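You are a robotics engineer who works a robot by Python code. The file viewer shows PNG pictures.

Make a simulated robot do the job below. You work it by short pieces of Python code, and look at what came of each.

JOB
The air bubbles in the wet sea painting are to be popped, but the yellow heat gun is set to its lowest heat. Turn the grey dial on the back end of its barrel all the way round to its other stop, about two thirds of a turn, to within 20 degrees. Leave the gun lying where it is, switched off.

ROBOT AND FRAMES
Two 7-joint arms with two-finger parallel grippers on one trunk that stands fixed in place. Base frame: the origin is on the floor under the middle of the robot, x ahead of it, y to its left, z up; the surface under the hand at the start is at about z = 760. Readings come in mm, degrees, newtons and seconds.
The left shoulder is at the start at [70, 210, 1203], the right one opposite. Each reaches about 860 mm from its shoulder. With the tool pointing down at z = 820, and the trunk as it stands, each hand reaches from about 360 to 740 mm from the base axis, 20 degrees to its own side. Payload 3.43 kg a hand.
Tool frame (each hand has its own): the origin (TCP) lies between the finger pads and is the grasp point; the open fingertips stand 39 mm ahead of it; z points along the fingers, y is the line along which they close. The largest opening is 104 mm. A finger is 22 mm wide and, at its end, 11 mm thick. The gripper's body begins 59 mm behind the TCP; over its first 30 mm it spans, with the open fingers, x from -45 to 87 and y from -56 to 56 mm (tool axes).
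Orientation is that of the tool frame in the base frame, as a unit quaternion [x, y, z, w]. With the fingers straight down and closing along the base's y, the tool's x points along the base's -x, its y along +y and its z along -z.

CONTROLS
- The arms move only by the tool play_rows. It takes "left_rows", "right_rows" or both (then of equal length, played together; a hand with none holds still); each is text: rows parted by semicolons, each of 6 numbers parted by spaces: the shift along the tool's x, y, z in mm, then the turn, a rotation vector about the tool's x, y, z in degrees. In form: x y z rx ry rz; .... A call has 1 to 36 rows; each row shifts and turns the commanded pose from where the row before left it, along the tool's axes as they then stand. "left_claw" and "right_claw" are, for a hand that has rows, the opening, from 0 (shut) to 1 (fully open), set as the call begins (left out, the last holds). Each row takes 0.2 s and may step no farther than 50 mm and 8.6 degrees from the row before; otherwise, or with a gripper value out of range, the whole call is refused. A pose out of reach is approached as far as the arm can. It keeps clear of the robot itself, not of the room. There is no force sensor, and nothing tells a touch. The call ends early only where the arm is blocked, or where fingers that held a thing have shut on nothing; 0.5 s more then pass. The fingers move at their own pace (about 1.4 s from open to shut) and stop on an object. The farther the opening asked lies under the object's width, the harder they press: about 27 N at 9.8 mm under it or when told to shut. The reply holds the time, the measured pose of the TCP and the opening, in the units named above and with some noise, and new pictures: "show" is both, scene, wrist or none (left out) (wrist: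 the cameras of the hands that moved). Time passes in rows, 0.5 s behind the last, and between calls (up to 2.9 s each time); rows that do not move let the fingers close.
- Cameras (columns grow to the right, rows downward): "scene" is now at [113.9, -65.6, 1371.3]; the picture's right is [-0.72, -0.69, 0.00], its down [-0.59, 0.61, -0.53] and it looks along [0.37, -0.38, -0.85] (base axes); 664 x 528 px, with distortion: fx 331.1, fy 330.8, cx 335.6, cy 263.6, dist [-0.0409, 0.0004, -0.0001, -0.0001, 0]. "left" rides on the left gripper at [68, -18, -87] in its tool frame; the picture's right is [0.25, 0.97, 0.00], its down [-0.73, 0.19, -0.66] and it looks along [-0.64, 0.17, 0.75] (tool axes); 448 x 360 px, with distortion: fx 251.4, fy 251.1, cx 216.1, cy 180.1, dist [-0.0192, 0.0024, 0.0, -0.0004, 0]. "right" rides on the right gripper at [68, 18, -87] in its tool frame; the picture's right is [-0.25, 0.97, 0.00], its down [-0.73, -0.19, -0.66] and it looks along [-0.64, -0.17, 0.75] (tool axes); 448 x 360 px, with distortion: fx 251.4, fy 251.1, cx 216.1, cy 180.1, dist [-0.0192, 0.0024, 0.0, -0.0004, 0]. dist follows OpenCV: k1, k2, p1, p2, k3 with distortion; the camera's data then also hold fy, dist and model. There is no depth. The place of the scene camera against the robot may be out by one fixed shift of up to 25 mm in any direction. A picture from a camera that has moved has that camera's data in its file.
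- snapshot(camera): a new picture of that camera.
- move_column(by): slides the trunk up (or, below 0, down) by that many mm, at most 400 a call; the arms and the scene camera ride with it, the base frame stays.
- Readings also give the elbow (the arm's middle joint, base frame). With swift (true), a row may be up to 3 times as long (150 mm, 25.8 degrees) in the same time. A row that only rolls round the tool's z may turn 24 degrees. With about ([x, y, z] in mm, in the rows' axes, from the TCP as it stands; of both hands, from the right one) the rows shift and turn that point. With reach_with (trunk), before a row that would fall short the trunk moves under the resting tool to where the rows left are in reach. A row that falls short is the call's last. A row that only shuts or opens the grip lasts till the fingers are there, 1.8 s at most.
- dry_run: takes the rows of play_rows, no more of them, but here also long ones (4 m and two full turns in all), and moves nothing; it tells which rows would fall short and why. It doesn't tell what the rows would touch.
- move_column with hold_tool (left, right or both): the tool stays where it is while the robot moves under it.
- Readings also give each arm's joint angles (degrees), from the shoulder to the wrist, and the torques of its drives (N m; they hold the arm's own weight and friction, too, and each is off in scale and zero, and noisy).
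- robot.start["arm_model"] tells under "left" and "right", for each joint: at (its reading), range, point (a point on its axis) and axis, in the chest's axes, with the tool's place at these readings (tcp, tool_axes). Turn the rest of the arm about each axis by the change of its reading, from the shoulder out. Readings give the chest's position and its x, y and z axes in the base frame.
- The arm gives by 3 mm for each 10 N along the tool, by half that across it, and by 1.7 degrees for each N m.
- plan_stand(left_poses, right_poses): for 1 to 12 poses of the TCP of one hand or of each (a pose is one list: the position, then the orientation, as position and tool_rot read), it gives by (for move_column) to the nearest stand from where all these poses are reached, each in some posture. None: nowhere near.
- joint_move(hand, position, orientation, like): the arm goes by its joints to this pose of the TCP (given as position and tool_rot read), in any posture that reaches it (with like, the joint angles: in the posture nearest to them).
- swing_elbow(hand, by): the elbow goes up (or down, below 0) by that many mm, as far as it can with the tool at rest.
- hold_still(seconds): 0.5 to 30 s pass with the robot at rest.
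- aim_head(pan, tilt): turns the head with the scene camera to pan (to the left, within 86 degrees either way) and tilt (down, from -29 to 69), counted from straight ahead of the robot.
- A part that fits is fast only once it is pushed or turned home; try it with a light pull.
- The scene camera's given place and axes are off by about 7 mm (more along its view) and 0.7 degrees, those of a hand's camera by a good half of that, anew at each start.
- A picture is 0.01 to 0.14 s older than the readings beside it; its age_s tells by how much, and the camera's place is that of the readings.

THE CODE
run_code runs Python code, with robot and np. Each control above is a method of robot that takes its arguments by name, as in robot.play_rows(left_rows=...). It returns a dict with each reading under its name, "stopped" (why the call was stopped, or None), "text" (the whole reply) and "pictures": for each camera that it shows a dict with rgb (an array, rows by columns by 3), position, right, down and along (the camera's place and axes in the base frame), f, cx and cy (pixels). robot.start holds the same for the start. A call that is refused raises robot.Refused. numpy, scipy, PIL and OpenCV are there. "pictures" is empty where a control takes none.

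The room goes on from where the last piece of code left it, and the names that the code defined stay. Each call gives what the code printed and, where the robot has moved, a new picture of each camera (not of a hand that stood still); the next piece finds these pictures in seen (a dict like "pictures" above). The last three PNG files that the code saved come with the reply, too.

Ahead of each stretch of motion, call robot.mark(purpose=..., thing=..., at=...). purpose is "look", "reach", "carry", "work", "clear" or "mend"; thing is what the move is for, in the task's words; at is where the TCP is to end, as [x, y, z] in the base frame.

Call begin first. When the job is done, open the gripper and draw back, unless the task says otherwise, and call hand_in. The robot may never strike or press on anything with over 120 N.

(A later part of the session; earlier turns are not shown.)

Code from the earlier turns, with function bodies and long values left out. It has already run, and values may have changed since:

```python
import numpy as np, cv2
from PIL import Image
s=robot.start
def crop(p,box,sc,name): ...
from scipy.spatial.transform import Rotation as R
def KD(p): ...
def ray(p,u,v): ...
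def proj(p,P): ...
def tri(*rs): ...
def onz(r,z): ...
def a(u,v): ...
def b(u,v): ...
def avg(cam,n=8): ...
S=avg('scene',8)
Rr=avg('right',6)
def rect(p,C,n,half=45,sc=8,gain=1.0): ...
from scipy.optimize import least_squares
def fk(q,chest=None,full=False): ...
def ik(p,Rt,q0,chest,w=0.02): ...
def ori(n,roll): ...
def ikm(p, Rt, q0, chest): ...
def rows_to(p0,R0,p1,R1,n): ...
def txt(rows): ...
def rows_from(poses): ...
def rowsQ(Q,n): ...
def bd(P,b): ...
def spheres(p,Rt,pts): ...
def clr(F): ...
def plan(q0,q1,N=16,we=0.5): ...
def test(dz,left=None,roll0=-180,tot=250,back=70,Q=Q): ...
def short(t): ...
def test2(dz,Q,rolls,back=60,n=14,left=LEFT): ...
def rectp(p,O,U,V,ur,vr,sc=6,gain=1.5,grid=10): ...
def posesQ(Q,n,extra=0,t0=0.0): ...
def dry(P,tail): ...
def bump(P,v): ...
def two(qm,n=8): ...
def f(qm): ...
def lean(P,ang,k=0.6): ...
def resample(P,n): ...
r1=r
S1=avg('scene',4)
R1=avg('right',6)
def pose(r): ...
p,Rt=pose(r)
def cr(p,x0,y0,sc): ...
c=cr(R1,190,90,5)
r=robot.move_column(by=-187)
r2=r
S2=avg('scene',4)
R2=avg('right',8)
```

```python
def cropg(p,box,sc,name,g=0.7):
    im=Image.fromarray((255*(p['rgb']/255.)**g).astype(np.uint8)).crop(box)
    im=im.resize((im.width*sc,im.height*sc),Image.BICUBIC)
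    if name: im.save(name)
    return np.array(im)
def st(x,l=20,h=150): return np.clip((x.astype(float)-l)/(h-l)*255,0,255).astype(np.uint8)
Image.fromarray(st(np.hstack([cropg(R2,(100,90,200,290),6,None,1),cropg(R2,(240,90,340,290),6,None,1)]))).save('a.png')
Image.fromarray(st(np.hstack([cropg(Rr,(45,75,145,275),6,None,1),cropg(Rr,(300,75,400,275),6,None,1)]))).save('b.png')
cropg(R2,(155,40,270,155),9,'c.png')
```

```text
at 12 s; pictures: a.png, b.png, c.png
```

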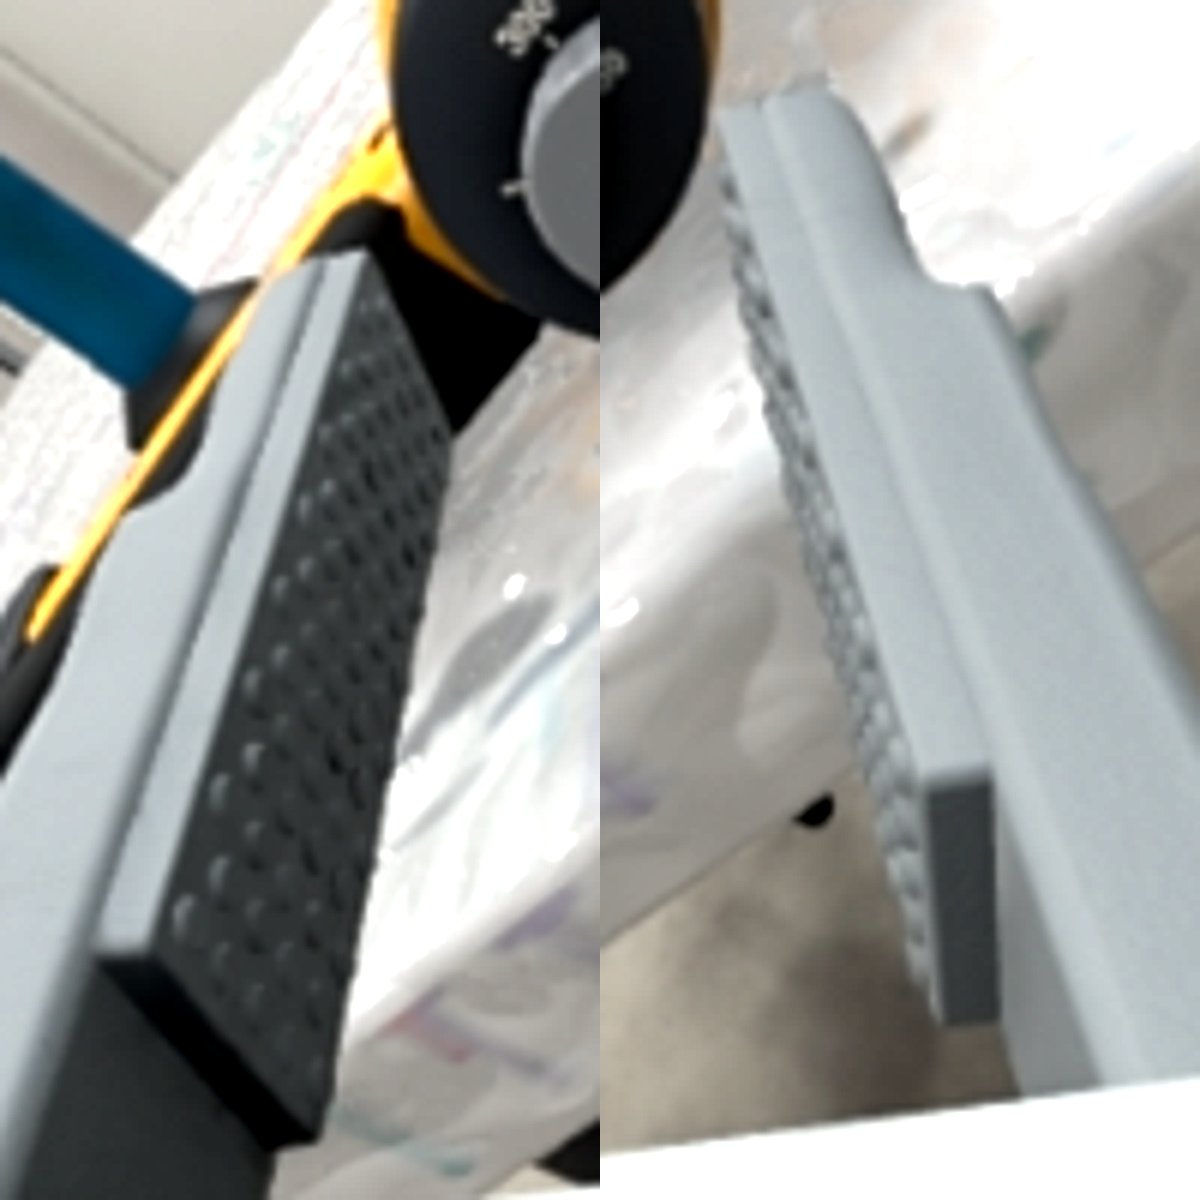

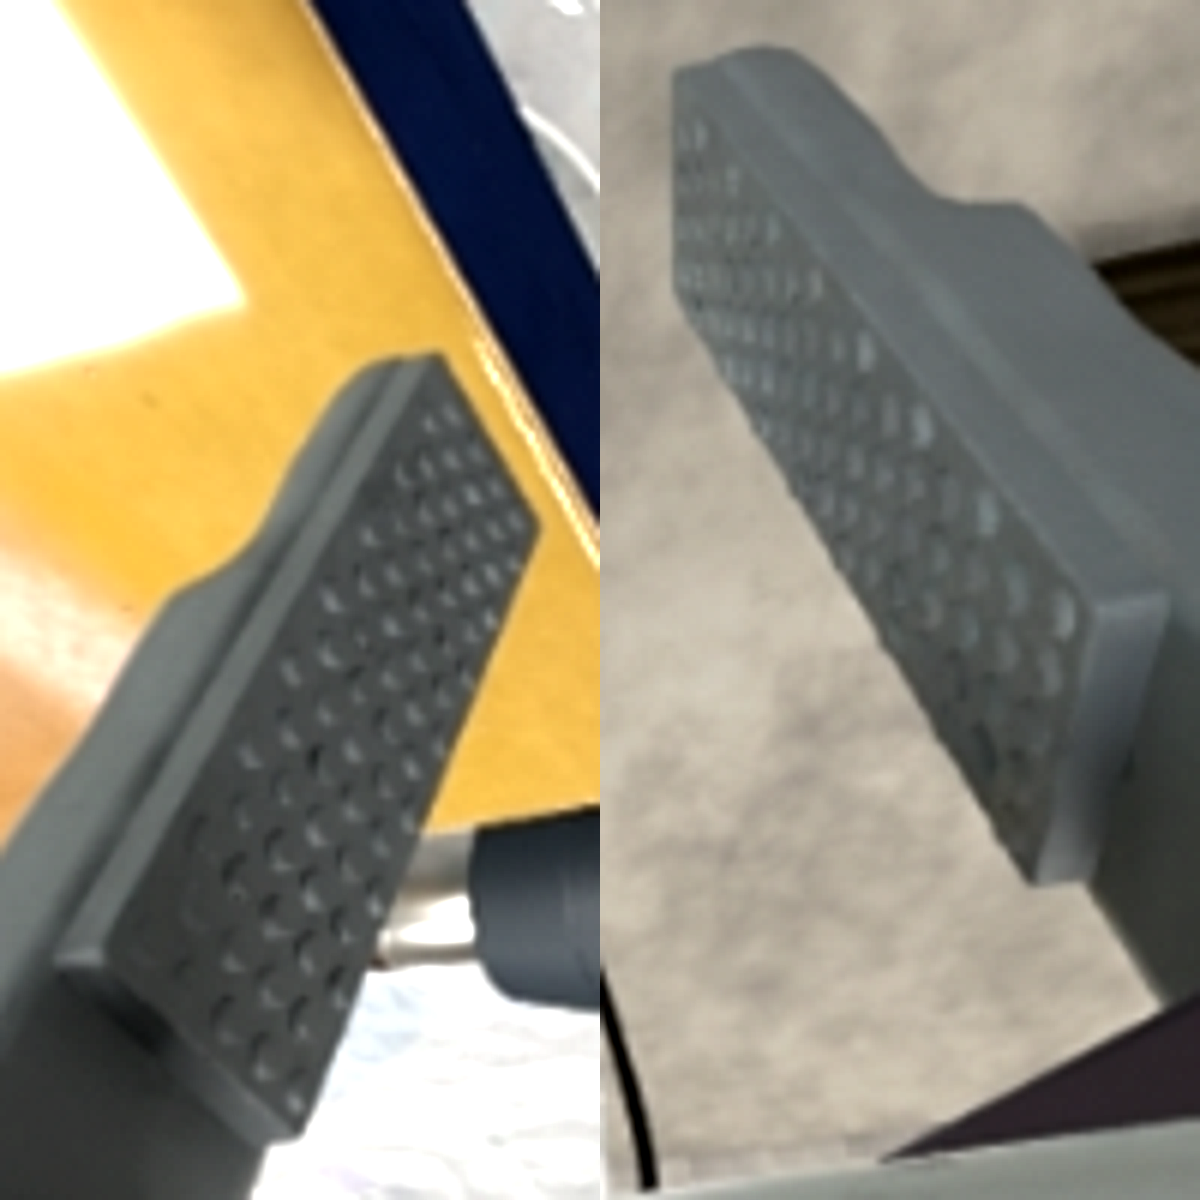

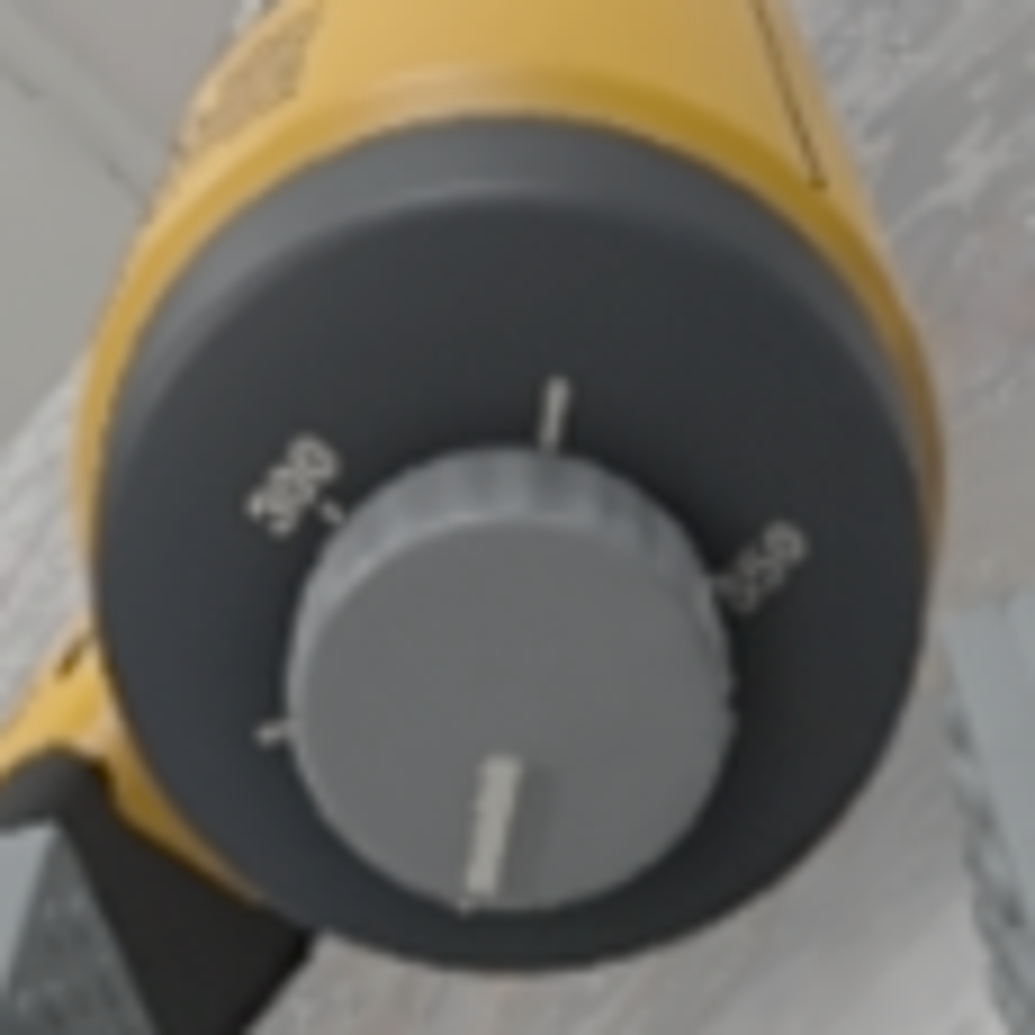

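```python
def CM(p): return R.from_matrix(np.array([p['right'],p['down'],p['along']]).T).as_matrix()
for rr,pp in [(s,Rr),(r1,R1),(r2,R2)]:
    p,Rt=pose(rr);print((Rt.T@(pp['position']-p)).round(1),(Rt.T@CM(pp)).T.round(4).tolist())
print([robot.snapshot(camera='right')['pictures']['right']['position'] for i in range(3)])
Rn=R.from_matrix([pose(rr)[1].T@CM(pp) for rr,pp in [(s,Rr),(r1,R1),(r2,R2)]]).mean().as_matrix();tn=np.array([68,18,-87.])
def px(x0,y0,sc,u,v): return np.array([x0+(u+.5)/sc-.5,y0+(v+.5)/sc-.5])
def corr(p,x):
    Mx=CM(p);q=dict(p);q['position']=p['position']+Mx@x[:3];Mx=Mx@R.from_rotvec(np.radians(x[3:6])).as_matrix()
    q['right'],q['down'],q['along']=Mx.T;return q
TC=dict(Rr);TC['position']=tn;TC['right'],TC['down'],TC['along']=Rn.T
fing=[(48.8,-1,1,1,px(100,90,6,368,250)),(48.8,-1,-1,1,px(100,90,6,455,440)),(48.8,-1,1,0,px(100,90,6,152,950)),(48.8,-1,-1,0,px(100,90,6,322,1140)),
(48.8,1,1,1,px(140,90,6,720,110)),(48.8,1,1,0,px(140,90,6,925,783)),(48.8,1,-1,0,px(140,90,6,940,1026)),
(103.7,-1,1,1,px(45,75,6,440,352)),(103.7,-1,-1,1,px(45,75,6,541,524)),(103.7,-1,1,0,px(45,75,6,103,957)),(103.7,-1,-1,0,px(45,75,6,302,1136)),
(103.7,1,1,1,px(200,75,6,673,68)),(103.7,1,-1,1,px(200,75,6,673,295)),(103.7,1,1,0,px(200,75,6,1096,606)),(103.7,1,-1,0,px(200,75,6,1035,884))]
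def fres(x,g):
    cam=corr(TC,x)
    return np.concatenate([proj(cam,[sx*g[0],sy*(w/2+g[3]),g[1] if tip else g[2]])[0]-uv for w,sy,sx,tip,uv in fing])
rr=least_squares(lambda x:np.r_[fres(x[:6],x[6:])/0.4,x[:3]/3,x[3:6]/0.4,(x[7]-39)/0.7,x[9]/0.5],np.r_[np.zeros(6),11,39,-30,0])
print(rr.x.round(2),fres(rr.x[:6],rr.x[6:]).round(1))
```

```text
[ 69.3  18.4 -84.9] [[-0.2503, 0.9682, -0.001], [-0.7304, -0.1896, -0.6562], [-0.6355, -0.1635, 0.7546]]
[ 67.9  18.1 -86.2] [[-0.2511, 0.968, 0.0001], [-0.7307, -0.1895, -0.6559], [-0.6349, -0.1648, 0.7548]]
[ 67.3  18.1 -86.8] [[-0.2513, 0.9679, -0.0017], [-0.7294, -0.1905, -0.657], [-0.6363, -0.1638, 0.7538]]
[array([ 513.2, -295. ,  851.3]), array([ 513.2, -295. ,  851.3]), array([ 513.2, -295. ,  851.3])]
[  2.61  -2.99  -7.6   -0.63  -0.82   0.85  11.36  39.21 -37.16   4.68] [ -0.3  -3.6  -0.3  -5.1   0.4 -11.7  -0.4 -11.9  -0.1  -5.8  -3.  -13.6
  -0.8 -14.6   0.9   5.4   1.7   4.9  -1.   13.5   0.5  12.2  -0.5   2.9
   0.7   2.1   1.6  13.8   1.6  11.8]
at 12 s; pictures: none, as the robot has not moved
```

```python
def fres(x,g):
    cam=corr(TC,x)
    return np.concatenate([proj(cam,[sx*g[0],sy*(w/2+g[3]),(g[1] if tip else g[2])+(g[4] if w<100 else 0)])[0]-uv for w,sy,sx,tip,uv in fing])
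rr=least_squares(lambda x:np.r_[fres(x[:6],x[6:])/0.4,x[:3]/3,x[3:6]/0.4,(x[7]-39)/0.7,x[9]/0.5],np.r_[np.zeros(6),11,39,-30,0,0])
print(rr.x.round(2),fres(rr.x[:6],rr.x[6:]).round(1))
```

```text
[ -0.11  -1.06   3.36  -0.06   0.33   0.07  10.44  38.82 -29.78   0.59
 -10.21] [ 0.1  0.1  0.   0.2 -0.  -0.5 -0.1  0.5 -0.5  0.2 -0.2 -0.   0.4 -0.2
  0.  -0.2  0.1  0.1  0.1 -0.3 -0.1  0.4  0.1  0.1  0.4 -0.7  0.2  0.5
 -0.5 -0.3]
at 12 s; pictures: none, as the robot has not moved
```

```python
def basis(yaw,pit):
    y,t=np.radians([yaw,pit]);n=np.array([np.sin(y)*np.cos(t),np.cos(y)*np.cos(t),np.sin(t)])
    r=np.cross([0,0,1],n);r/=np.linalg.norm(r);return n,r,np.cross(n,r)
th=np.linspace(0,2*np.pi,181)
def circ(C,B,dep,rad): return C-dep*B[0]+rad*(np.cos(th)[:,None]*B[1]+np.sin(th)[:,None]*B[2])
def cdist(uv,pts):
    out=[]
    for q in pts:
        i=np.argmin(np.linalg.norm((uv[:-1]+uv[1:])/2-q,axis=1));t=uv[i+1]-uv[i];t/=np.linalg.norm(t);d=q-uv[i];out.append(t[0]*d[1]-t[1]*d[0])
    return out
c9=lambda l:[px(155,40,9,*q) for q in l];c14=lambda l:[px(240,175,14,*q) for q in l]
pb=lambda *q:px(90,160,5,*q);pc=lambda *q:px(190,90,5,*q);pd=lambda *q:px(120,20,5,*q);pa=lambda *q:px(260,110,6,*q);pe=lambda *q:px(220,60,6,*q)
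circles=[('R2','face',c9([(510,514),(400,546),(318,630),(294,720),(330,820),(410,890),(510,912),(620,885),(700,810),(733,720),(707,620),(620,538)])),
('R2','base',c9([(510,447),(400,472),(330,540),(620,478),(690,550)])),
('R2','cap',c9([(510,185),(300,252),(172,385),(722,248),(865,395),(510,972),(300,925),(130,740),(700,920),(860,770),(925,600),(98,580)])),
('R2','capb',c9([(510,115),(300,175),(160,325),(700,165),(850,300)])),
('R0','face',c14([(555,385),(575,450),(587,540),(585,620)])),('R0','cap',c14([(400,245),(432,340),(460,500),(472,650),(463,780)])),('R0','capb',c14([(262,240),(293,400),(318,600),(330,780)]))]
sil=[('R0',pb(450,181)),('R0',pb(800,145)),('R0',pb(440,421)),('R0',pb(600,410)),('R1',pc(680,255)),('R1',pc(830,480)),('R2',pd(610,110)),('R2',pd(665,245)),('R2',pd(265,205)),('S2',pe(730,631)),('S2',pe(960,508)),('S2',pe(770,392)),('S2',pe(880,340))]
dsil=[('R0',px(240,175,14,490,351)),('R0',px(240,175,14,520,659))]
pts=[{'R0':pb(478,318),'R1':pc(597,239),'S2':pe(910,417),'S0':pa(645,303)},{'R0':pb(520,314),'R1':pc(610,264),'S2':pe(886,430),'S0':pa(623,317),'R2':pd(440,16)},
{'R0':pb(618,316),'R1':pc(629,325),'R2':pd(421,48),'S2':pe(830,450),'S0':pa(569,336)},{'R0':pb(659,273),'R1':pc(691,356),'R2':pd(483,60),'S2':pe(817,491)},
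{'R0':pb(578,281),'R1':pc(659,302),'R2':pd(481,35),'S2':pe(863,467)},
{'R0':pb(901,71),'R1':pc(1000,702),'R2':pd(855,463),'S2':pe(673,720),'S0':pa(428,581)},{'R0':pb(354,521),'R1':pc(181,505),'S2':pe(758,243),'S0':pa(506,105)},
{'R0':pb(736,410),'R1':pc(447,593),'S2':pe(646,422),'S0':pa(402,304)},{'R0':pb(768,521),'R1':pc(234,757),'S2':pe(511,348)}]
cams0={'R0':Rr,'R1':R1,'R2':R2,'S0':S,'S2':S2}
X0=np.array([tri(*[ray(cams0[k],*uv) for k,uv in d.items() if k[0]=='R'])[0] for d in pts])
def unpack(x):
    xc,xs,g,m,jit=x[:6],x[6:12],x[12:17],x[17:28],x[28:58].reshape(5,6)
    cams={k:corr(p,(xc if k[0]=='R' else xs)+jit[i]) for i,(k,p) in enumerate(cams0.items())}
    return xc,xs,g,m,jit,cams,x[58:].reshape(-1,3)
def geo(m): return {'face':(0.5,m[5]),'base':(m[6],m[5]),'cap':(m[6]+0.7,m[7]),'capb':(m[8],m[9])}
def BA(x):
    xc,xs,g,m,jit,cams,X=unpack(x);C=m[:3];B=basis(m[3],m[4]);G=geo(m)
    r=[fres(xc,g)/0.35,xc[:3]/3,xc[3:]/0.4,xs[:3]/12,xs[3:]/0.7,[(g[1]-39)/0.7,g[3]/0.5,m[4]/1.5],(jit[:,:3]/0.7).ravel(),(jit[:,3:]/0.1).ravel()]
    for k,nm,l in circles: r.append(np.array(cdist(proj(cams[k],circ(C,B,*G[nm])),l))/0.4)
    for L_,rad in [(sil,m[10]),(dsil,m[5])]:
        for k,uv in L_:
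            o,d=ray(cams[k],*uv);nn=np.cross(d,B[0]);r.append([(abs((C-o)@nn)/np.linalg.norm(nn)-rad)/0.8])
    for d,Xi in zip(pts,X):
        for k,uv in d.items(): r.append((proj(cams[k],Xi)[0]-uv)/0.35)
    return np.concatenate(r)
x0=np.r_[rr.x[:6],np.zeros(6),rr.x[6:],545,-457,794,7.5,0,16,12,34,26,36,38,np.zeros(30),X0.ravel()]
ba=least_squares(BA,x0,loss='soft_l1');xc,xs,g,m,jit,cams,X=unpack(ba.x)
sd=np.sqrt(np.diag(np.linalg.inv(ba.jac.T@ba.jac)))
print(xc.round(2),xs.round(2),g.round(2));print(m.round(2),sd[17:28].round(2));print(jit.round(2));print(X.round(1));print(np.sqrt(np.mean(ba.fun**2)),abs(ba.fun).max())
# dial in the tool frame, through the hand camera
tc=corr(TC,xc);Mw=CM(cams['R2']);Mt=CM(tc)
Ct=tc['position']+Mt@Mw.T@(m[:3]-cams['R2']['position']);nt=Mt@Mw.T@basis(m[3],m[4])[0]
p,Rt=pose(r2);print(Ct,nt,Rt.T@(m[:3]-p))
def over(p,cam,box,sc,m):
    im=cropg(p,box,sc,None)
    for nm,v in geo(m).items():
        for q in (proj(cam,circ(m[:3],basis(m[3],m[4]),*v))[::3]-box[:2]+.5)*sc-.5: cv2.circle(im,(int(round(q[0])),int(round(q[1]))),1,(255,0,0),-1)
    return Image.fromarray(im)
over(R2,cams['R2'],(155,40,270,155),8,m).save('a.png');over(Rr,cams['R0'],(240,175,300,245),12,m).save('b.png');over(S2,cams['S2'],(300,125,355,180),14,m).save('c.png')
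```

```text
[-0.19 -1.04  2.87 -0.19  0.38  0.08] [-9.53 -1.22  6.35  0.66  0.58 -0.45] [ 10.47  38.45 -30.21   0.66 -10.19]
[ 5.5181e+02 -4.5535e+02  7.9504e+02  7.1400e+00 -3.5000e-01  1.5960e+01
  1.4660e+01  3.2290e+01  2.5560e+01  3.4620e+01  3.5900e+01] [0.81 1.   0.8  0.34 0.38 0.16 0.37 0.27 0.78 0.39 0.37]
[[-0.17  0.14 -0.09 -0.03 -0.02 -0.01]
 [ 0.58  0.27 -0.46 -0.05  0.09  0.01]
 [-0.34 -0.11  0.34 -0.   -0.   -0.  ]
 [-0.03 -0.1   0.04  0.01  0.    0.01]
 [ 0.01  0.1  -0.02 -0.    0.   -0.02]]
[[ 511.9 -585.5  824.1]
 [ 513.5 -574.   823.6]
 [ 519.3 -548.2  825.3]
 [ 513.1 -534.8  818.1]
 [ 510.5 -557.   818.1]
 [ 511.4 -459.3  757.7]
 [ 706.6 -715.4  755.5]
 [ 595.3 -529.3  807.6]
 [ 675.8 -533.   800.3]]
0.9640212409598068 4.459881114462985
[-9.8145778  -4.14819647 66.93113875] [-0.00598734  0.00754326 -0.99995362] [-10.72926324  -4.3718527   67.33600606]
at 12 s; pictures: a.png, b.png, c.png
```

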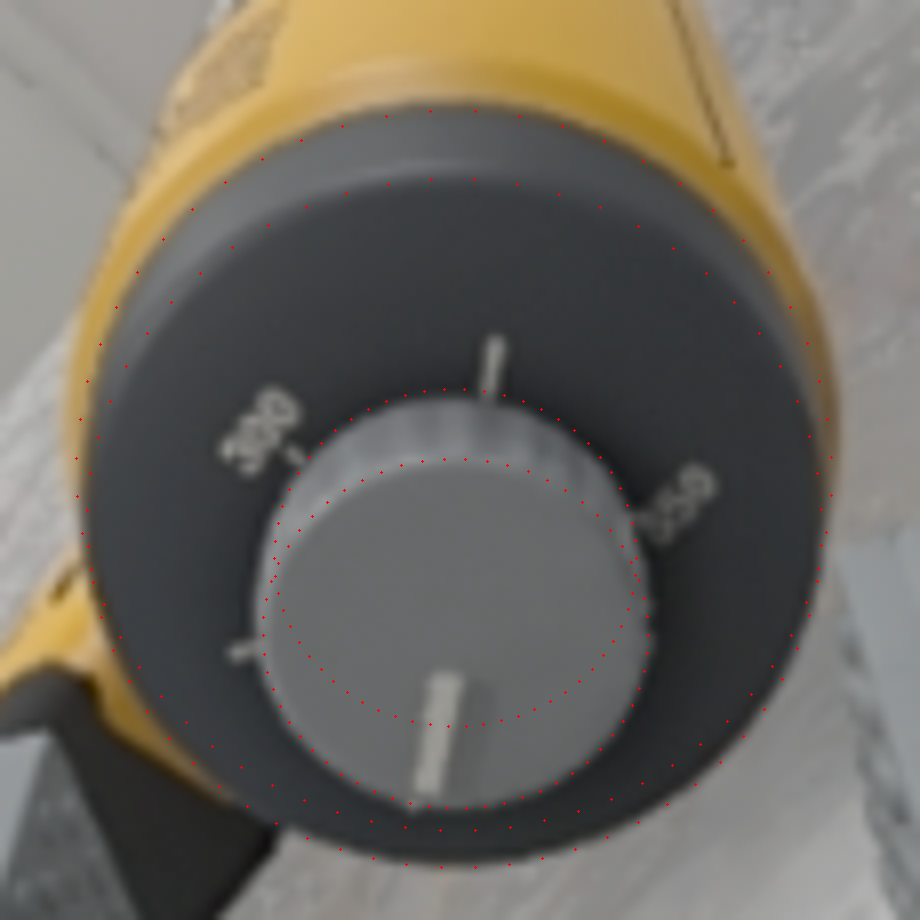

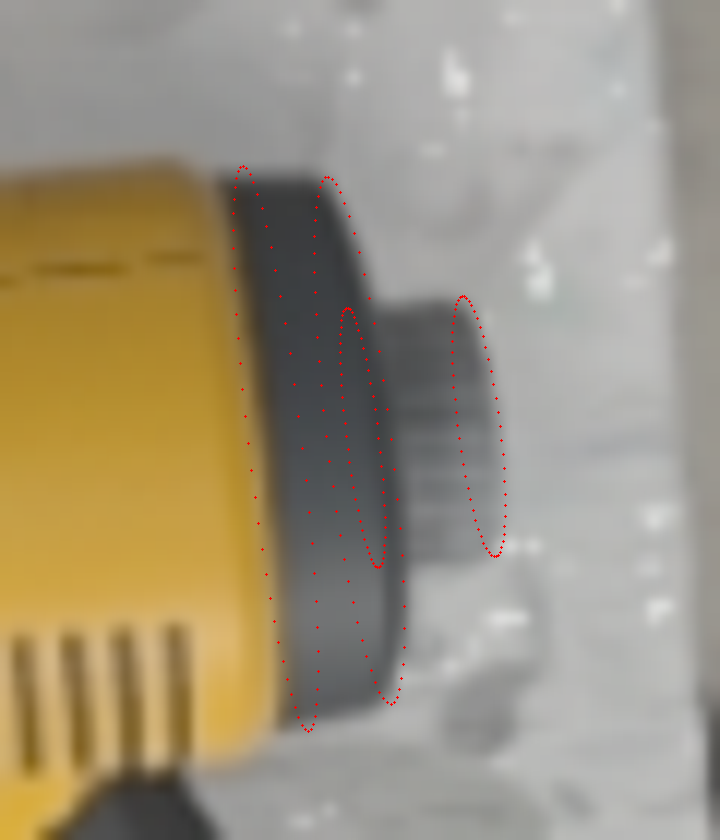

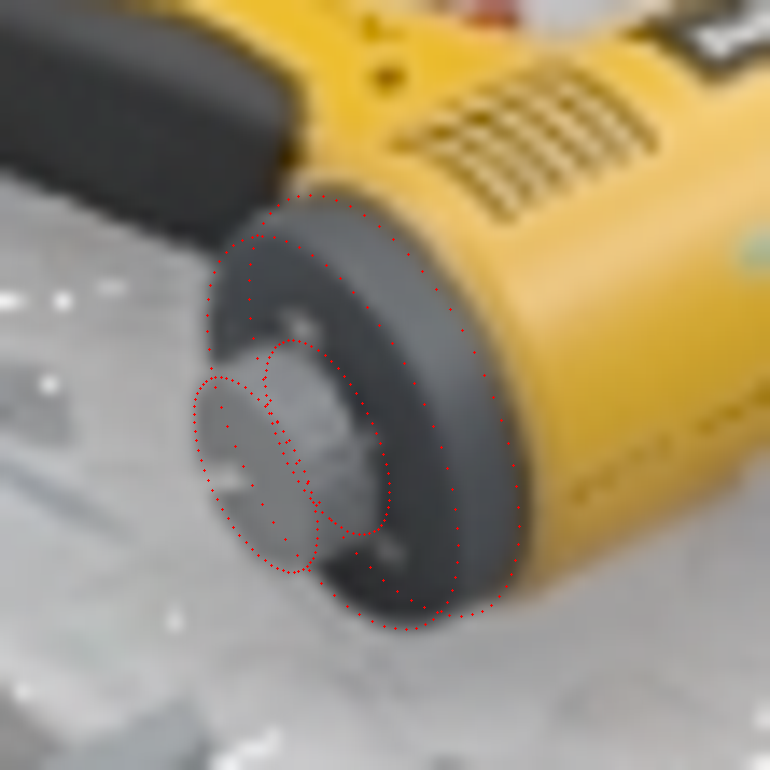

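```python
np.set_printoptions(suppress=True)
def ang(cam,uv,dep,m):
    B=basis(m[3],m[4]);C=m[:3]-dep*B[0];o,d=ray(cam,*uv);P=o+d*((C-o)@B[0])/(d@B[0])-C
    return round(float(np.degrees(np.arctan2(P@B[2],P@B[1]))),1),round(float(np.linalg.norm(P)),1)
for nm,uv,dep in [('ptr',(482,890),-0.5),('ptr in',(502,762),-0.5),('t1',(262,739),14),('300',(329,512),14),('t3',(558,382),14),('550',(765,565),14)]:
    print(nm,ang(cams['R2'],px(155,40,9,*uv),dep,m))
print('edge',[onz(ray(cams['R0'],*uv),757) for uv in [(290,130),(296,230)]])
rv=np.degrees(np.cross([0,0,1],-nt));print(rv)
tgt=Ct+15.6*nt
PP=[(np.zeros(3),np.eye(3))]+[(np.r_[tgt[:2]*f,tgt[2]*k],R.from_rotvec(np.radians(rv*f*0.7)).as_matrix()) for f,k in [(.4,.15),(.8,.35),(1,.55),(1,.73),(1,.88),(1,1)]]
rw=rows_from(PP)
t=robot.dry_run(right_rows=txt(rw+[[0,0,0,0,0,10]]*26+[[0,0,-50,0,0,0]]))['text'];print(t)
assert t=='every row is in reach'
robot.mark(purpose='reach',thing='grey dial of the heat gun',at=[float(v) for v in p+Rt@tgt])
r=robot.play_rows(right_rows=txt(rw),right_claw=41/104,show='none');r3=r;print(r['text'])
S3=avg('scene',4);R3=avg('right',8)
cropg(R3,(110,40,330,280),5,'a.png');cropg(S3,(260,90,380,200),8,'b.png')
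```

```text
ptr (-145.3, 13.8)
ptr in (-153.0, 2.7)
t1 (157.5, 21.9)
300 (97.5, 17.3)
t3 (35.4, 20.5)
550 (-27.0, 20.4)
edge [array([ 444.3, -425.2,  757. ]), array([ 659.6, -427.3,  757. ])]
[ 0.43219699  0.34304912 -0.        ]
every row is in reach
time: 14.0
left_position: [336.2, 129.5, 832.4]
left_tool_rot: [0.0, 1.0, 0.001, -0.001]
left_gripper_width: 104.2
left_joint angles: [106.3, 23.3, -115.0, 140.6, -66.9, -4.2, -156.8]
left_joint torques: [15.51, -1.77, 5.29, 1.16, -0.11, 0.1, -0.07]
left_elbow: [398.5, 324.3, 1199.4]
right_position: [554.6, -440.0, 793.5]
right_tool_rot: [-0.314, 0.632, -0.59, -0.392]
right_gripper_width: 40.3
right_joint angles: [58.2, -10.3, 60.8, 28.5, 75.4, 57.5, -144.5]
right_joint torques: [21.85, 0.14, -5.91, 2.99, 0.33, 1.15, 0.02]
right_elbow: [381.9, -171.6, 943.4]
right joints allow a turn about the tool's z of: [80.0, -30.0]
trunk travel left (down, up): [-611.0, 329.0]
chest position: [3.5, 1.0, 1116.2]
chest axes: [[1.0, 0.0001, -0.0044], [-0.0001, 1.0, -0.0001], [0.0044, 0.0001, 1.0]]
head pan, tilt: [-46.1, 58.0]
at 14 s; pictures: scene, right, a.png, b.png
```

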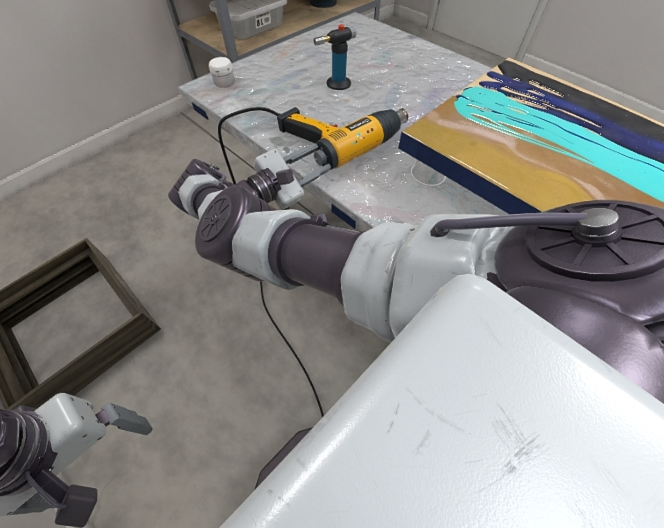

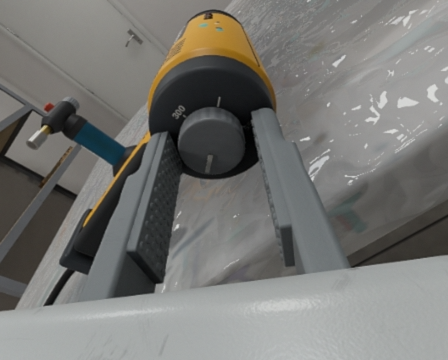

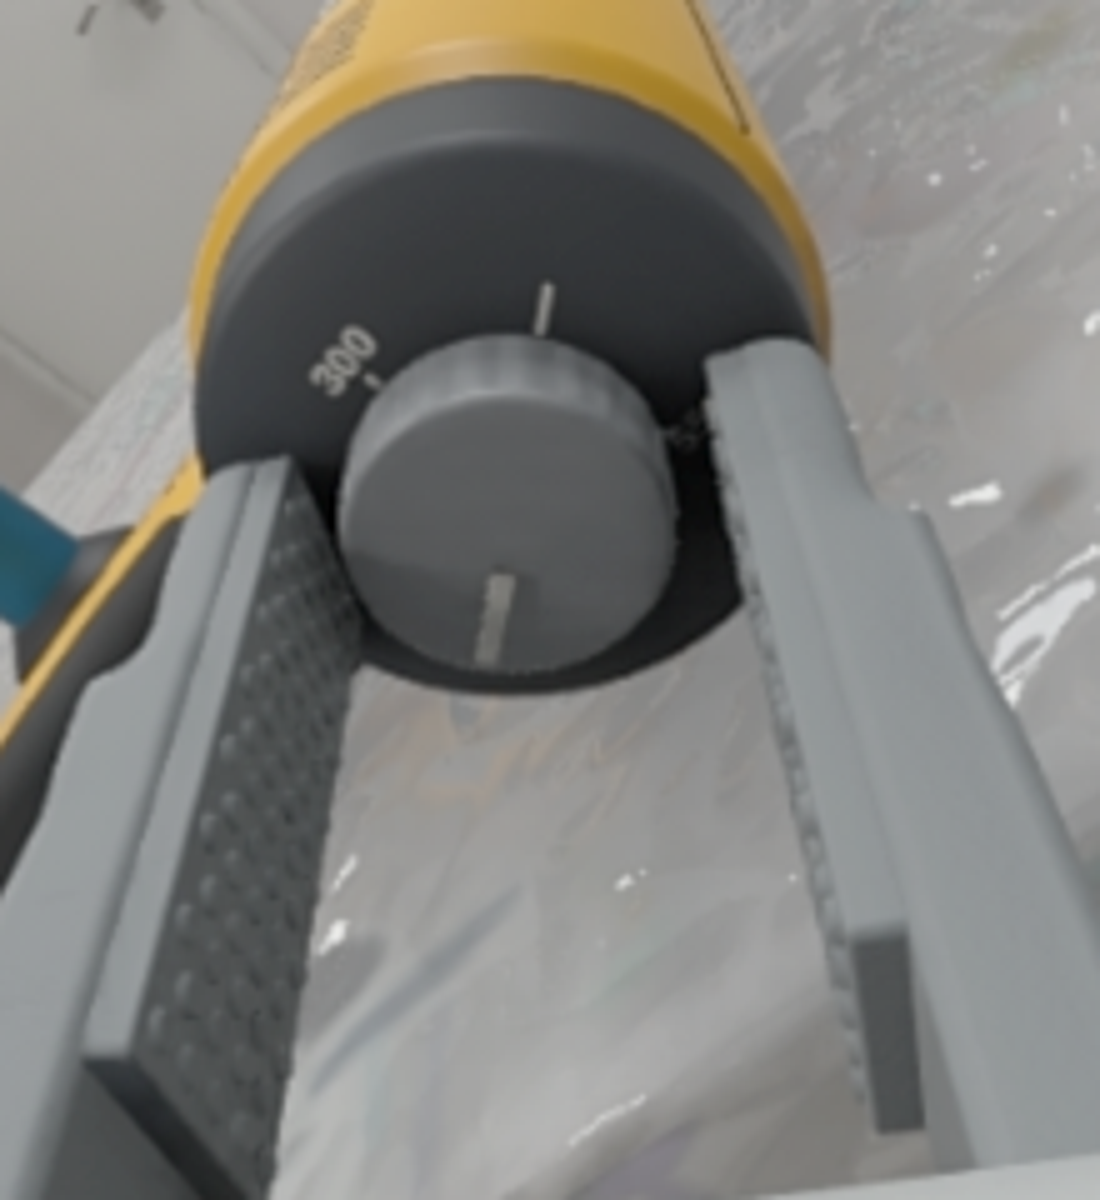

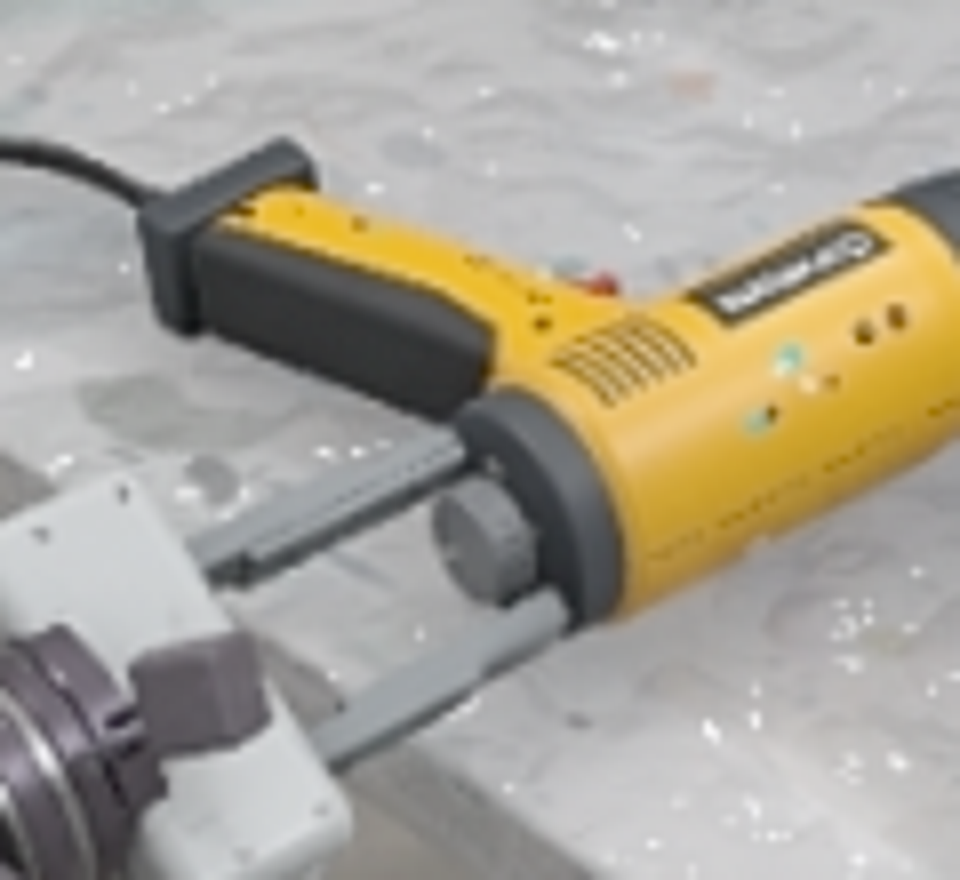

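```python
p5=lambda *q:px(110,40,5,*q);c5=lambda l:[p5(*q) for q in l]
fing3=[(40.3,-1,1,1,p5(288,455)),(40.3,-1,-1,1,p5(362,622)),(40.3,-1,1,0,p5(133,1056)),(40.3,1,1,1,p5(704,354)),(40.3,1,1,0,p5(852,936)),(40.3,1,-1,0,p5(876,1135))]
fing_all=fing+fing3
def fres(x,g):
    cam=corr(TC,x)
    return np.concatenate([proj(cam,[sx*g[0],sy*(w/2+g[3]),(g[1] if tip else g[2])+g[4]*(103.7-w)/54.9])[0]-uv for w,sy,sx,tip,uv in fing_all])
print(fres(xc,g)[-12:].round(1))
c3=[('R3','face',c5([(510,392),(420,418),(360,478),(340,545),(365,615),(430,660),(510,672),(590,655),(650,608),(677,535),(655,465),(590,410)])),('R3','base',c5([(510,333),(430,350),(375,398),(590,348),(645,395)])),
('R3','cap',c5([(510,134),(380,158),(270,250),(640,160),(750,245),(510,695),(400,680),(640,673),(720,625)])),('R3','capb',c5([(510,75),(380,100),(270,178),(640,98),(750,178)]))]
circles_all=circles+c3;circles=circles_all
cams0={'R0':Rr,'R1':R1,'R2':R2,'S0':S,'S2':S2,'R3':R3}
pts[5]['R3']=p5(1055,490)
def unpack(x):
    xc,xs,g,m,jit=x[:6],x[6:12],x[12:17],x[17:28],x[28:64].reshape(6,6)
    cams={k:corr(p,(xc if k[0]=='R' else xs)+jit[i]) for i,(k,p) in enumerate(cams0.items())}
    return xc,xs,g,m,jit,cams,x[64:].reshape(-1,3)
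ba2=least_squares(BA,np.r_[ba.x[:58],np.zeros(6),ba.x[58:]],loss='soft_l1');xc,xs,g,m,jit,cams,X=unpack(ba2.x)
print(xc.round(2),g.round(2),m.round(2),np.sqrt(np.mean(ba2.fun**2)));print(jit.round(2))
tc=corr(TC,xc);Mw=CM(cams['R3']);Mt=CM(tc)
Ct=tc['position']+Mt@Mw.T@(m[:3]-cams['R3']['position']);nt=Mt@Mw.T@basis(m[3],m[4])[0]
p,Rt=pose(r3);print(Ct.round(2),nt.round(3),Rt.T@(m[:3]-p))
for nm,uv,dep in [('ptr',(487,660),-0.5),('300',(371,381),14),('t3',(548,286),14),('550',(668,434),14)]: print(nm,ang(cams['R3'],p5(*uv),dep,m))
over(R3,cams['R3'],(130,40,300,200),6,m).save('a.png')
print(robot.dry_run(right_rows=txt([[0,0,0,0,0,8]]*32))['text'])
```

```text
[ 1.1  0.4  0.2 -0.8  0.4 -0.8  0.3  1.2 -1.   0.6 -0.3  0.1]
[-0.27 -1.13  2.63 -0.22  0.43  0.11] [ 10.55  38.62 -30.22   0.79 -10.21] [ 551.27 -454.58  796.21    6.98   -0.2    15.72   14.82   32.16   26.04
   34.55   35.89] 1.1935854870042066
[[ 0.06  0.27 -0.14 -0.05  0.01 -0.01]
 [ 0.46  0.01 -0.55 -0.01  0.07  0.01]
 [-0.71 -0.73  0.14  0.03 -0.04  0.  ]
 [-0.03 -0.09  0.04  0.01  0.01  0.01]
 [ 0.    0.09 -0.02 -0.    0.   -0.02]
 [ 0.45  0.77  0.46 -0.04  0.04 -0.01]]
[ 2.55 -0.41 14.28] [-0.001 -0.    -1.   ] [ 3.04068444 -0.04199346 14.89338427]
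ptr (-145.2, 13.4)
300 (98.4, 16.9)
t3 (34.8, 20.0)
550 (-29.7, 16.4)
every row is in reach
at 14 s; pictures: scene, a.png
```

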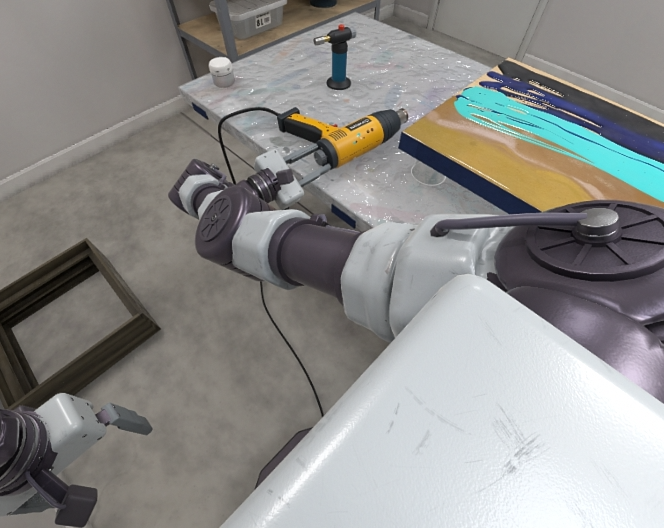

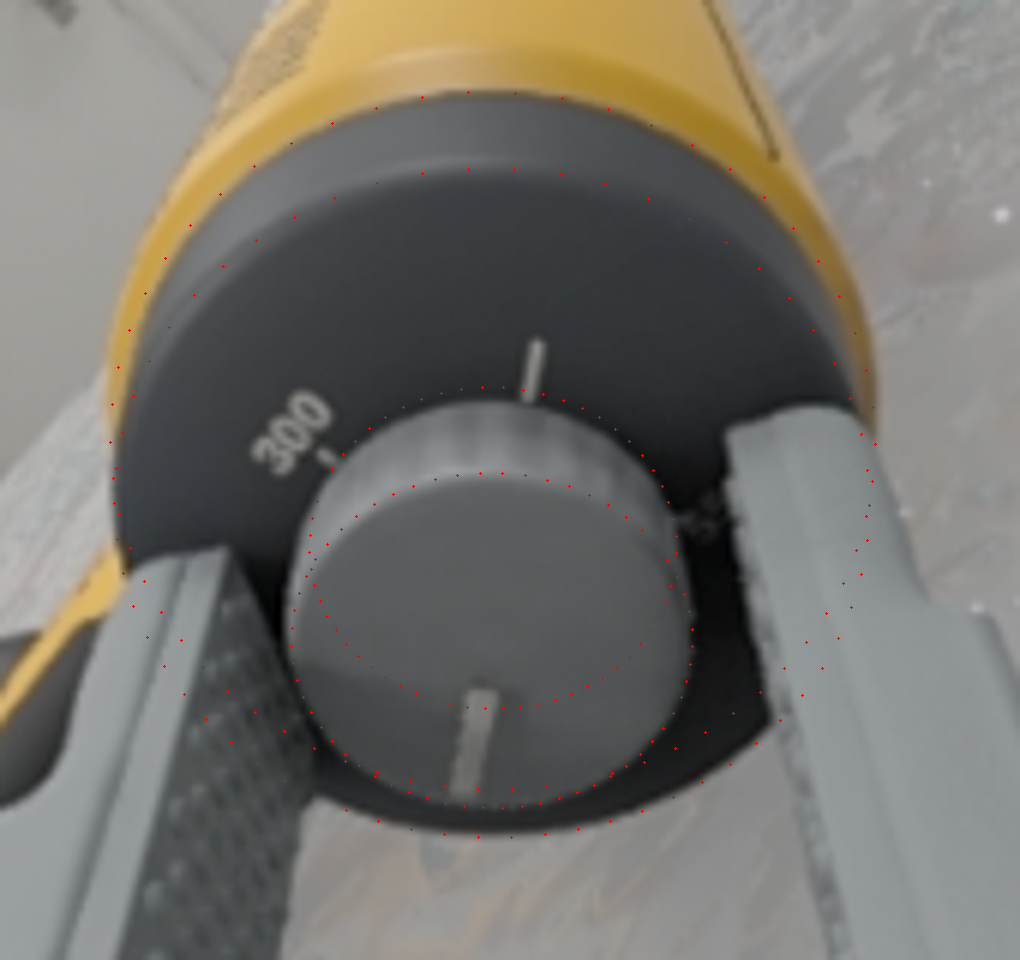

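```python
print(pose(r2)[1].T@(pose(r3)[0]-pose(r2)[0]),tgt)
circles=[c_ for c_ in circles_all if c_[1]!='base']
ba3=least_squares(BA,ba2.x,loss='soft_l1');xc,xs,g,m,jit,cams,X=unpack(ba3.x)
print(xc.round(2),g.round(2),m.round(2),np.sqrt(np.mean(ba3.fun**2)),X[5:7].round(1));print(jit.round(2))
tc=corr(TC,xc);Mt=CM(tc)
for k in ['R2','R3']:
    Mw=CM(cams[k]);Ct=tc['position']+Mt@Mw.T@(m[:3]-cams[k]['position']);nt=Mt@Mw.T@basis(m[3],m[4])[0];print(Ct.round(2),nt.round(3))
```

```text
[-12.48737762  -4.27655839  51.76018207] [-9.90798026 -4.0305216  51.33186221]
[-0.28 -1.11  2.63 -0.21  0.43  0.11] [ 10.55  38.62 -30.23   0.79 -10.21] [ 551.17 -454.34  796.35    7.03   -0.22   15.83   15.21   32.18   26.18
   34.37   35.81] 1.0818205010166129 [[ 511.2 -458.7  758.9]
 [ 705.4 -713.8  756.9]]
[[ 0.08  0.29 -0.15 -0.05  0.01 -0.01]
 [ 0.45  0.02 -0.54 -0.01  0.07  0.01]
 [-0.81 -0.72  0.05  0.02 -0.02  0.01]
 [-0.03 -0.09  0.04  0.01  0.01  0.01]
 [ 0.    0.09 -0.02 -0.    0.   -0.02]
 [ 0.57  0.72  0.68 -0.03  0.03 -0.02]]
[-9.14 -3.82 65.78] [-0.003  0.008 -1.   ]
[ 2.85 -0.43 13.84] [-0.001 -0.001 -1.   ]
at 14 s; pictures: none, as the robot has not moved
```

```python
p,Rt=pose(r3)
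robot.mark(purpose='reach',thing='grey dial of the heat gun',at=[float(v) for v in p+Rt@[2.3,-0.4,-0.4]])
r=robot.play_rows(right_rows='2.3 -0.4 -0.4 0 0 0');print(r['right_position'],r['right_joint torques'])
r=robot.play_rows(right_rows='0 0 0 0 0 0',right_claw=26.5/104);r4=r
def rep(r): print('\n'.join(l for l in r['text'].split('\n') if not l.startswith(('left','chest','head','trunk'))),r['stopped'])
rep(r)
S4=avg('scene',4);R4=avg('right',6)
cropg(R4,(110,40,330,280),5,'a.png');cropg(S4,(260,90,380,200),8,'b.png')
```

```text
[552.3, -441.2, 797.1] [21.78, -0.6, -5.96, 3.39, 0.25, 1.01, -0.03]
time: 15.7
right_position: [553.4, -441.4, 797.8]
right_tool_rot: [-0.313, 0.632, -0.591, -0.392]
right_gripper_width: 31.8
right_joint angles: [57.9, -10.4, 58.6, 28.6, 77.1, 55.6, -143.5]
right_joint torques: [21.56, -0.24, -5.53, 2.41, 0.33, 0.76, 0.02]
right_elbow: [378.9, -170.8, 941.7]
right joints allow a turn about the tool's z of: [80.0, -30.0] None
at 16 s; pictures: scene, right, a.png, b.png
```

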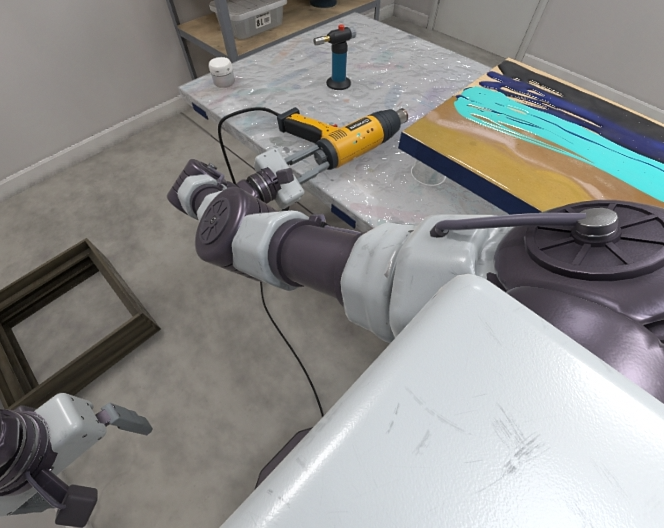

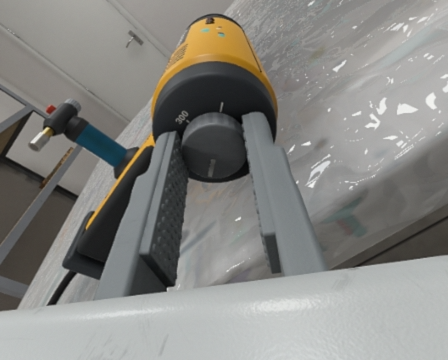

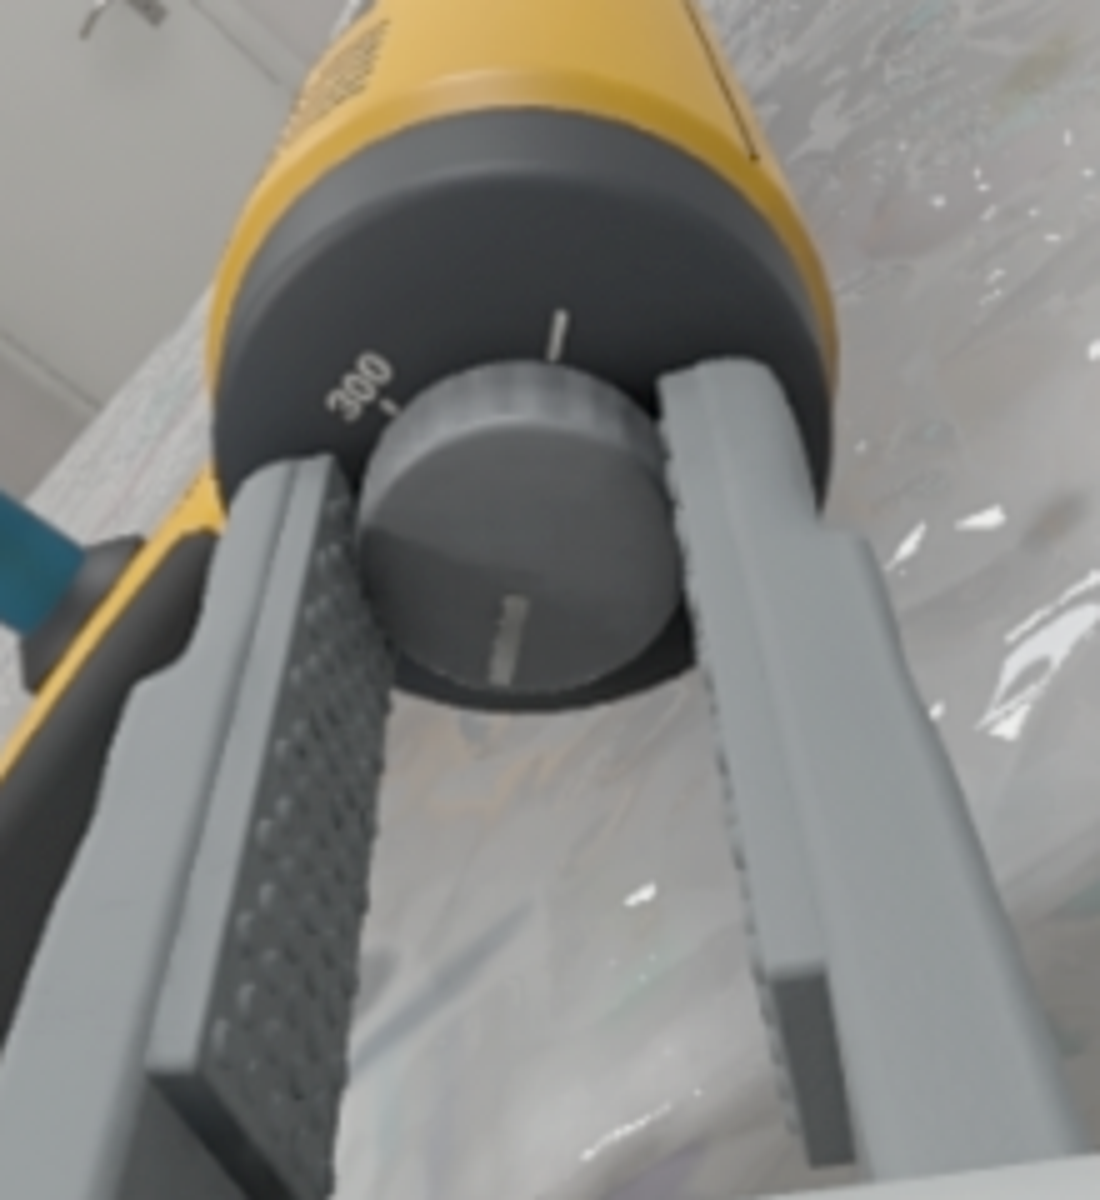

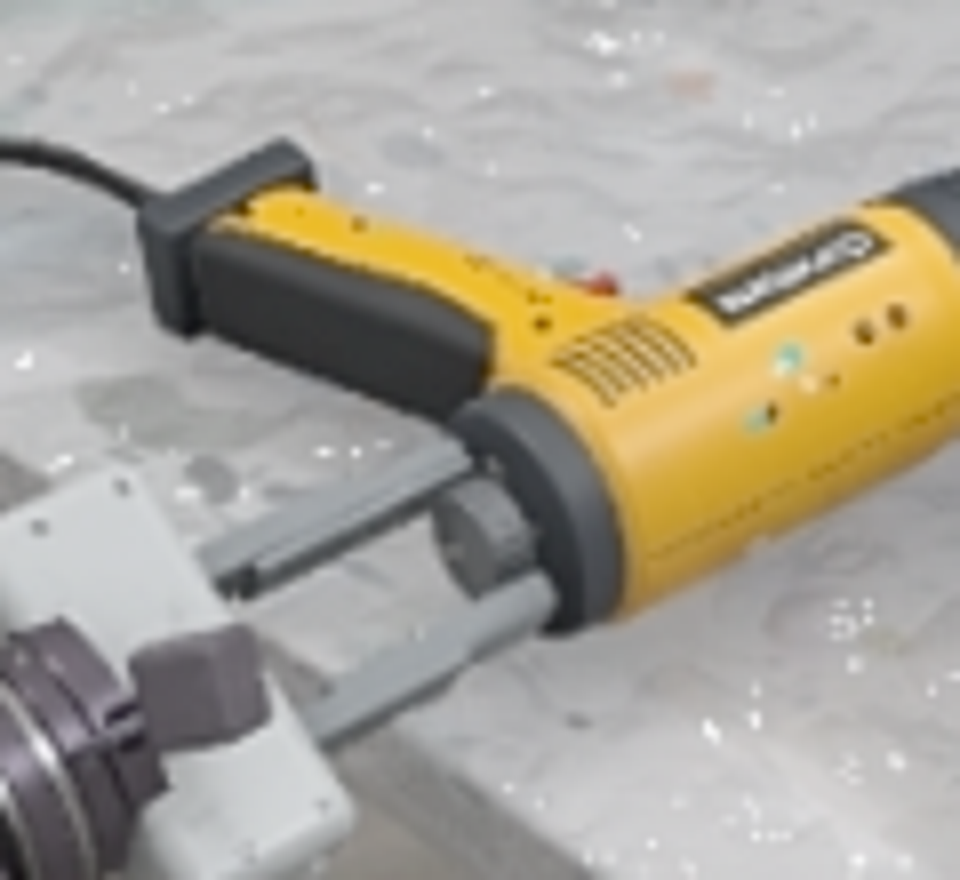

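```python
robot.mark(purpose='work',thing='grey dial of the heat gun',at=[float(v) for v in r4['right_position']])
r=robot.play_rows(right_rows=txt([[0,0,0,0,0,8]]*10));r5=r;rep(r)
def roll_of(r):
    return np.degrees(R.from_matrix(pose(r4)[1].T@pose(r)[1]).as_rotvec()).round(1)
print(roll_of(r))
def shift(A,B,box):
    x0,y0,x1,y1=box;ga=cv2.cvtColor(A['rgb'],cv2.COLOR_RGB2GRAY).astype(np.float32);gb=cv2.cvtColor(B['rgb'],cv2.COLOR_RGB2GRAY).astype(np.float32)
    T=cv2.resize(ga[y0:y1,x0:x1],None,fx=5,fy=5,interpolation=cv2.INTER_CUBIC);I=cv2.resize(gb[y0-12:y1+12,x0-12:x1+12],None,fx=5,fy=5,interpolation=cv2.INTER_CUBIC)
    return (np.array(cv2.minMaxLoc(cv2.matchTemplate(I,T,cv2.TM_CCOEFF_NORMED))[3])/5-12).round(1)
def gunshift(B): print({k:shift(S2,B,bx).tolist() for k,bx in dict(foot=(276,106,302,132),label=(340,115,375,140),nozzle=(385,106,410,125),torch=(325,70,352,92)).items()})
S5=avg('scene',3);R5=avg('right',4);gunshift(S5)
cropg(R5,(110,40,330,280),5,'a.png');cropg(S5,(260,90,380,200),8,'b.png')
print(robot.dry_run(right_rows=txt([[0,0,0,0,0,8]]*22+[[0,0,-50,0,0,0]]))['text'])
```

```text
time: 18.7
right_position: [550.9, -441.0, 798.3]
right_tool_rot: [-0.166, -0.689, 0.701, -0.08]
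right_gripper_width: 31.8
right_joint angles: [54.3, -19.6, 66.0, 51.9, 50.4, 55.4, -90.4]
right_joint torques: [22.11, -1.5, -8.58, 3.79, -0.73, 2.07, 0.0]
right_elbow: [355.3, -116.3, 923.9]
right joints allow a turn about the tool's z of: [0.0, -110.0] None
[-0.5 -0.4 80. ]
{'foot': [0.0, -0.2], 'label': [0.4, -0.6], 'nozzle': [0.0, -0.2], 'torch': [0.0, -0.2]}
every row is in reach
at 19 s; pictures: scene, right, a.png, b.png
```

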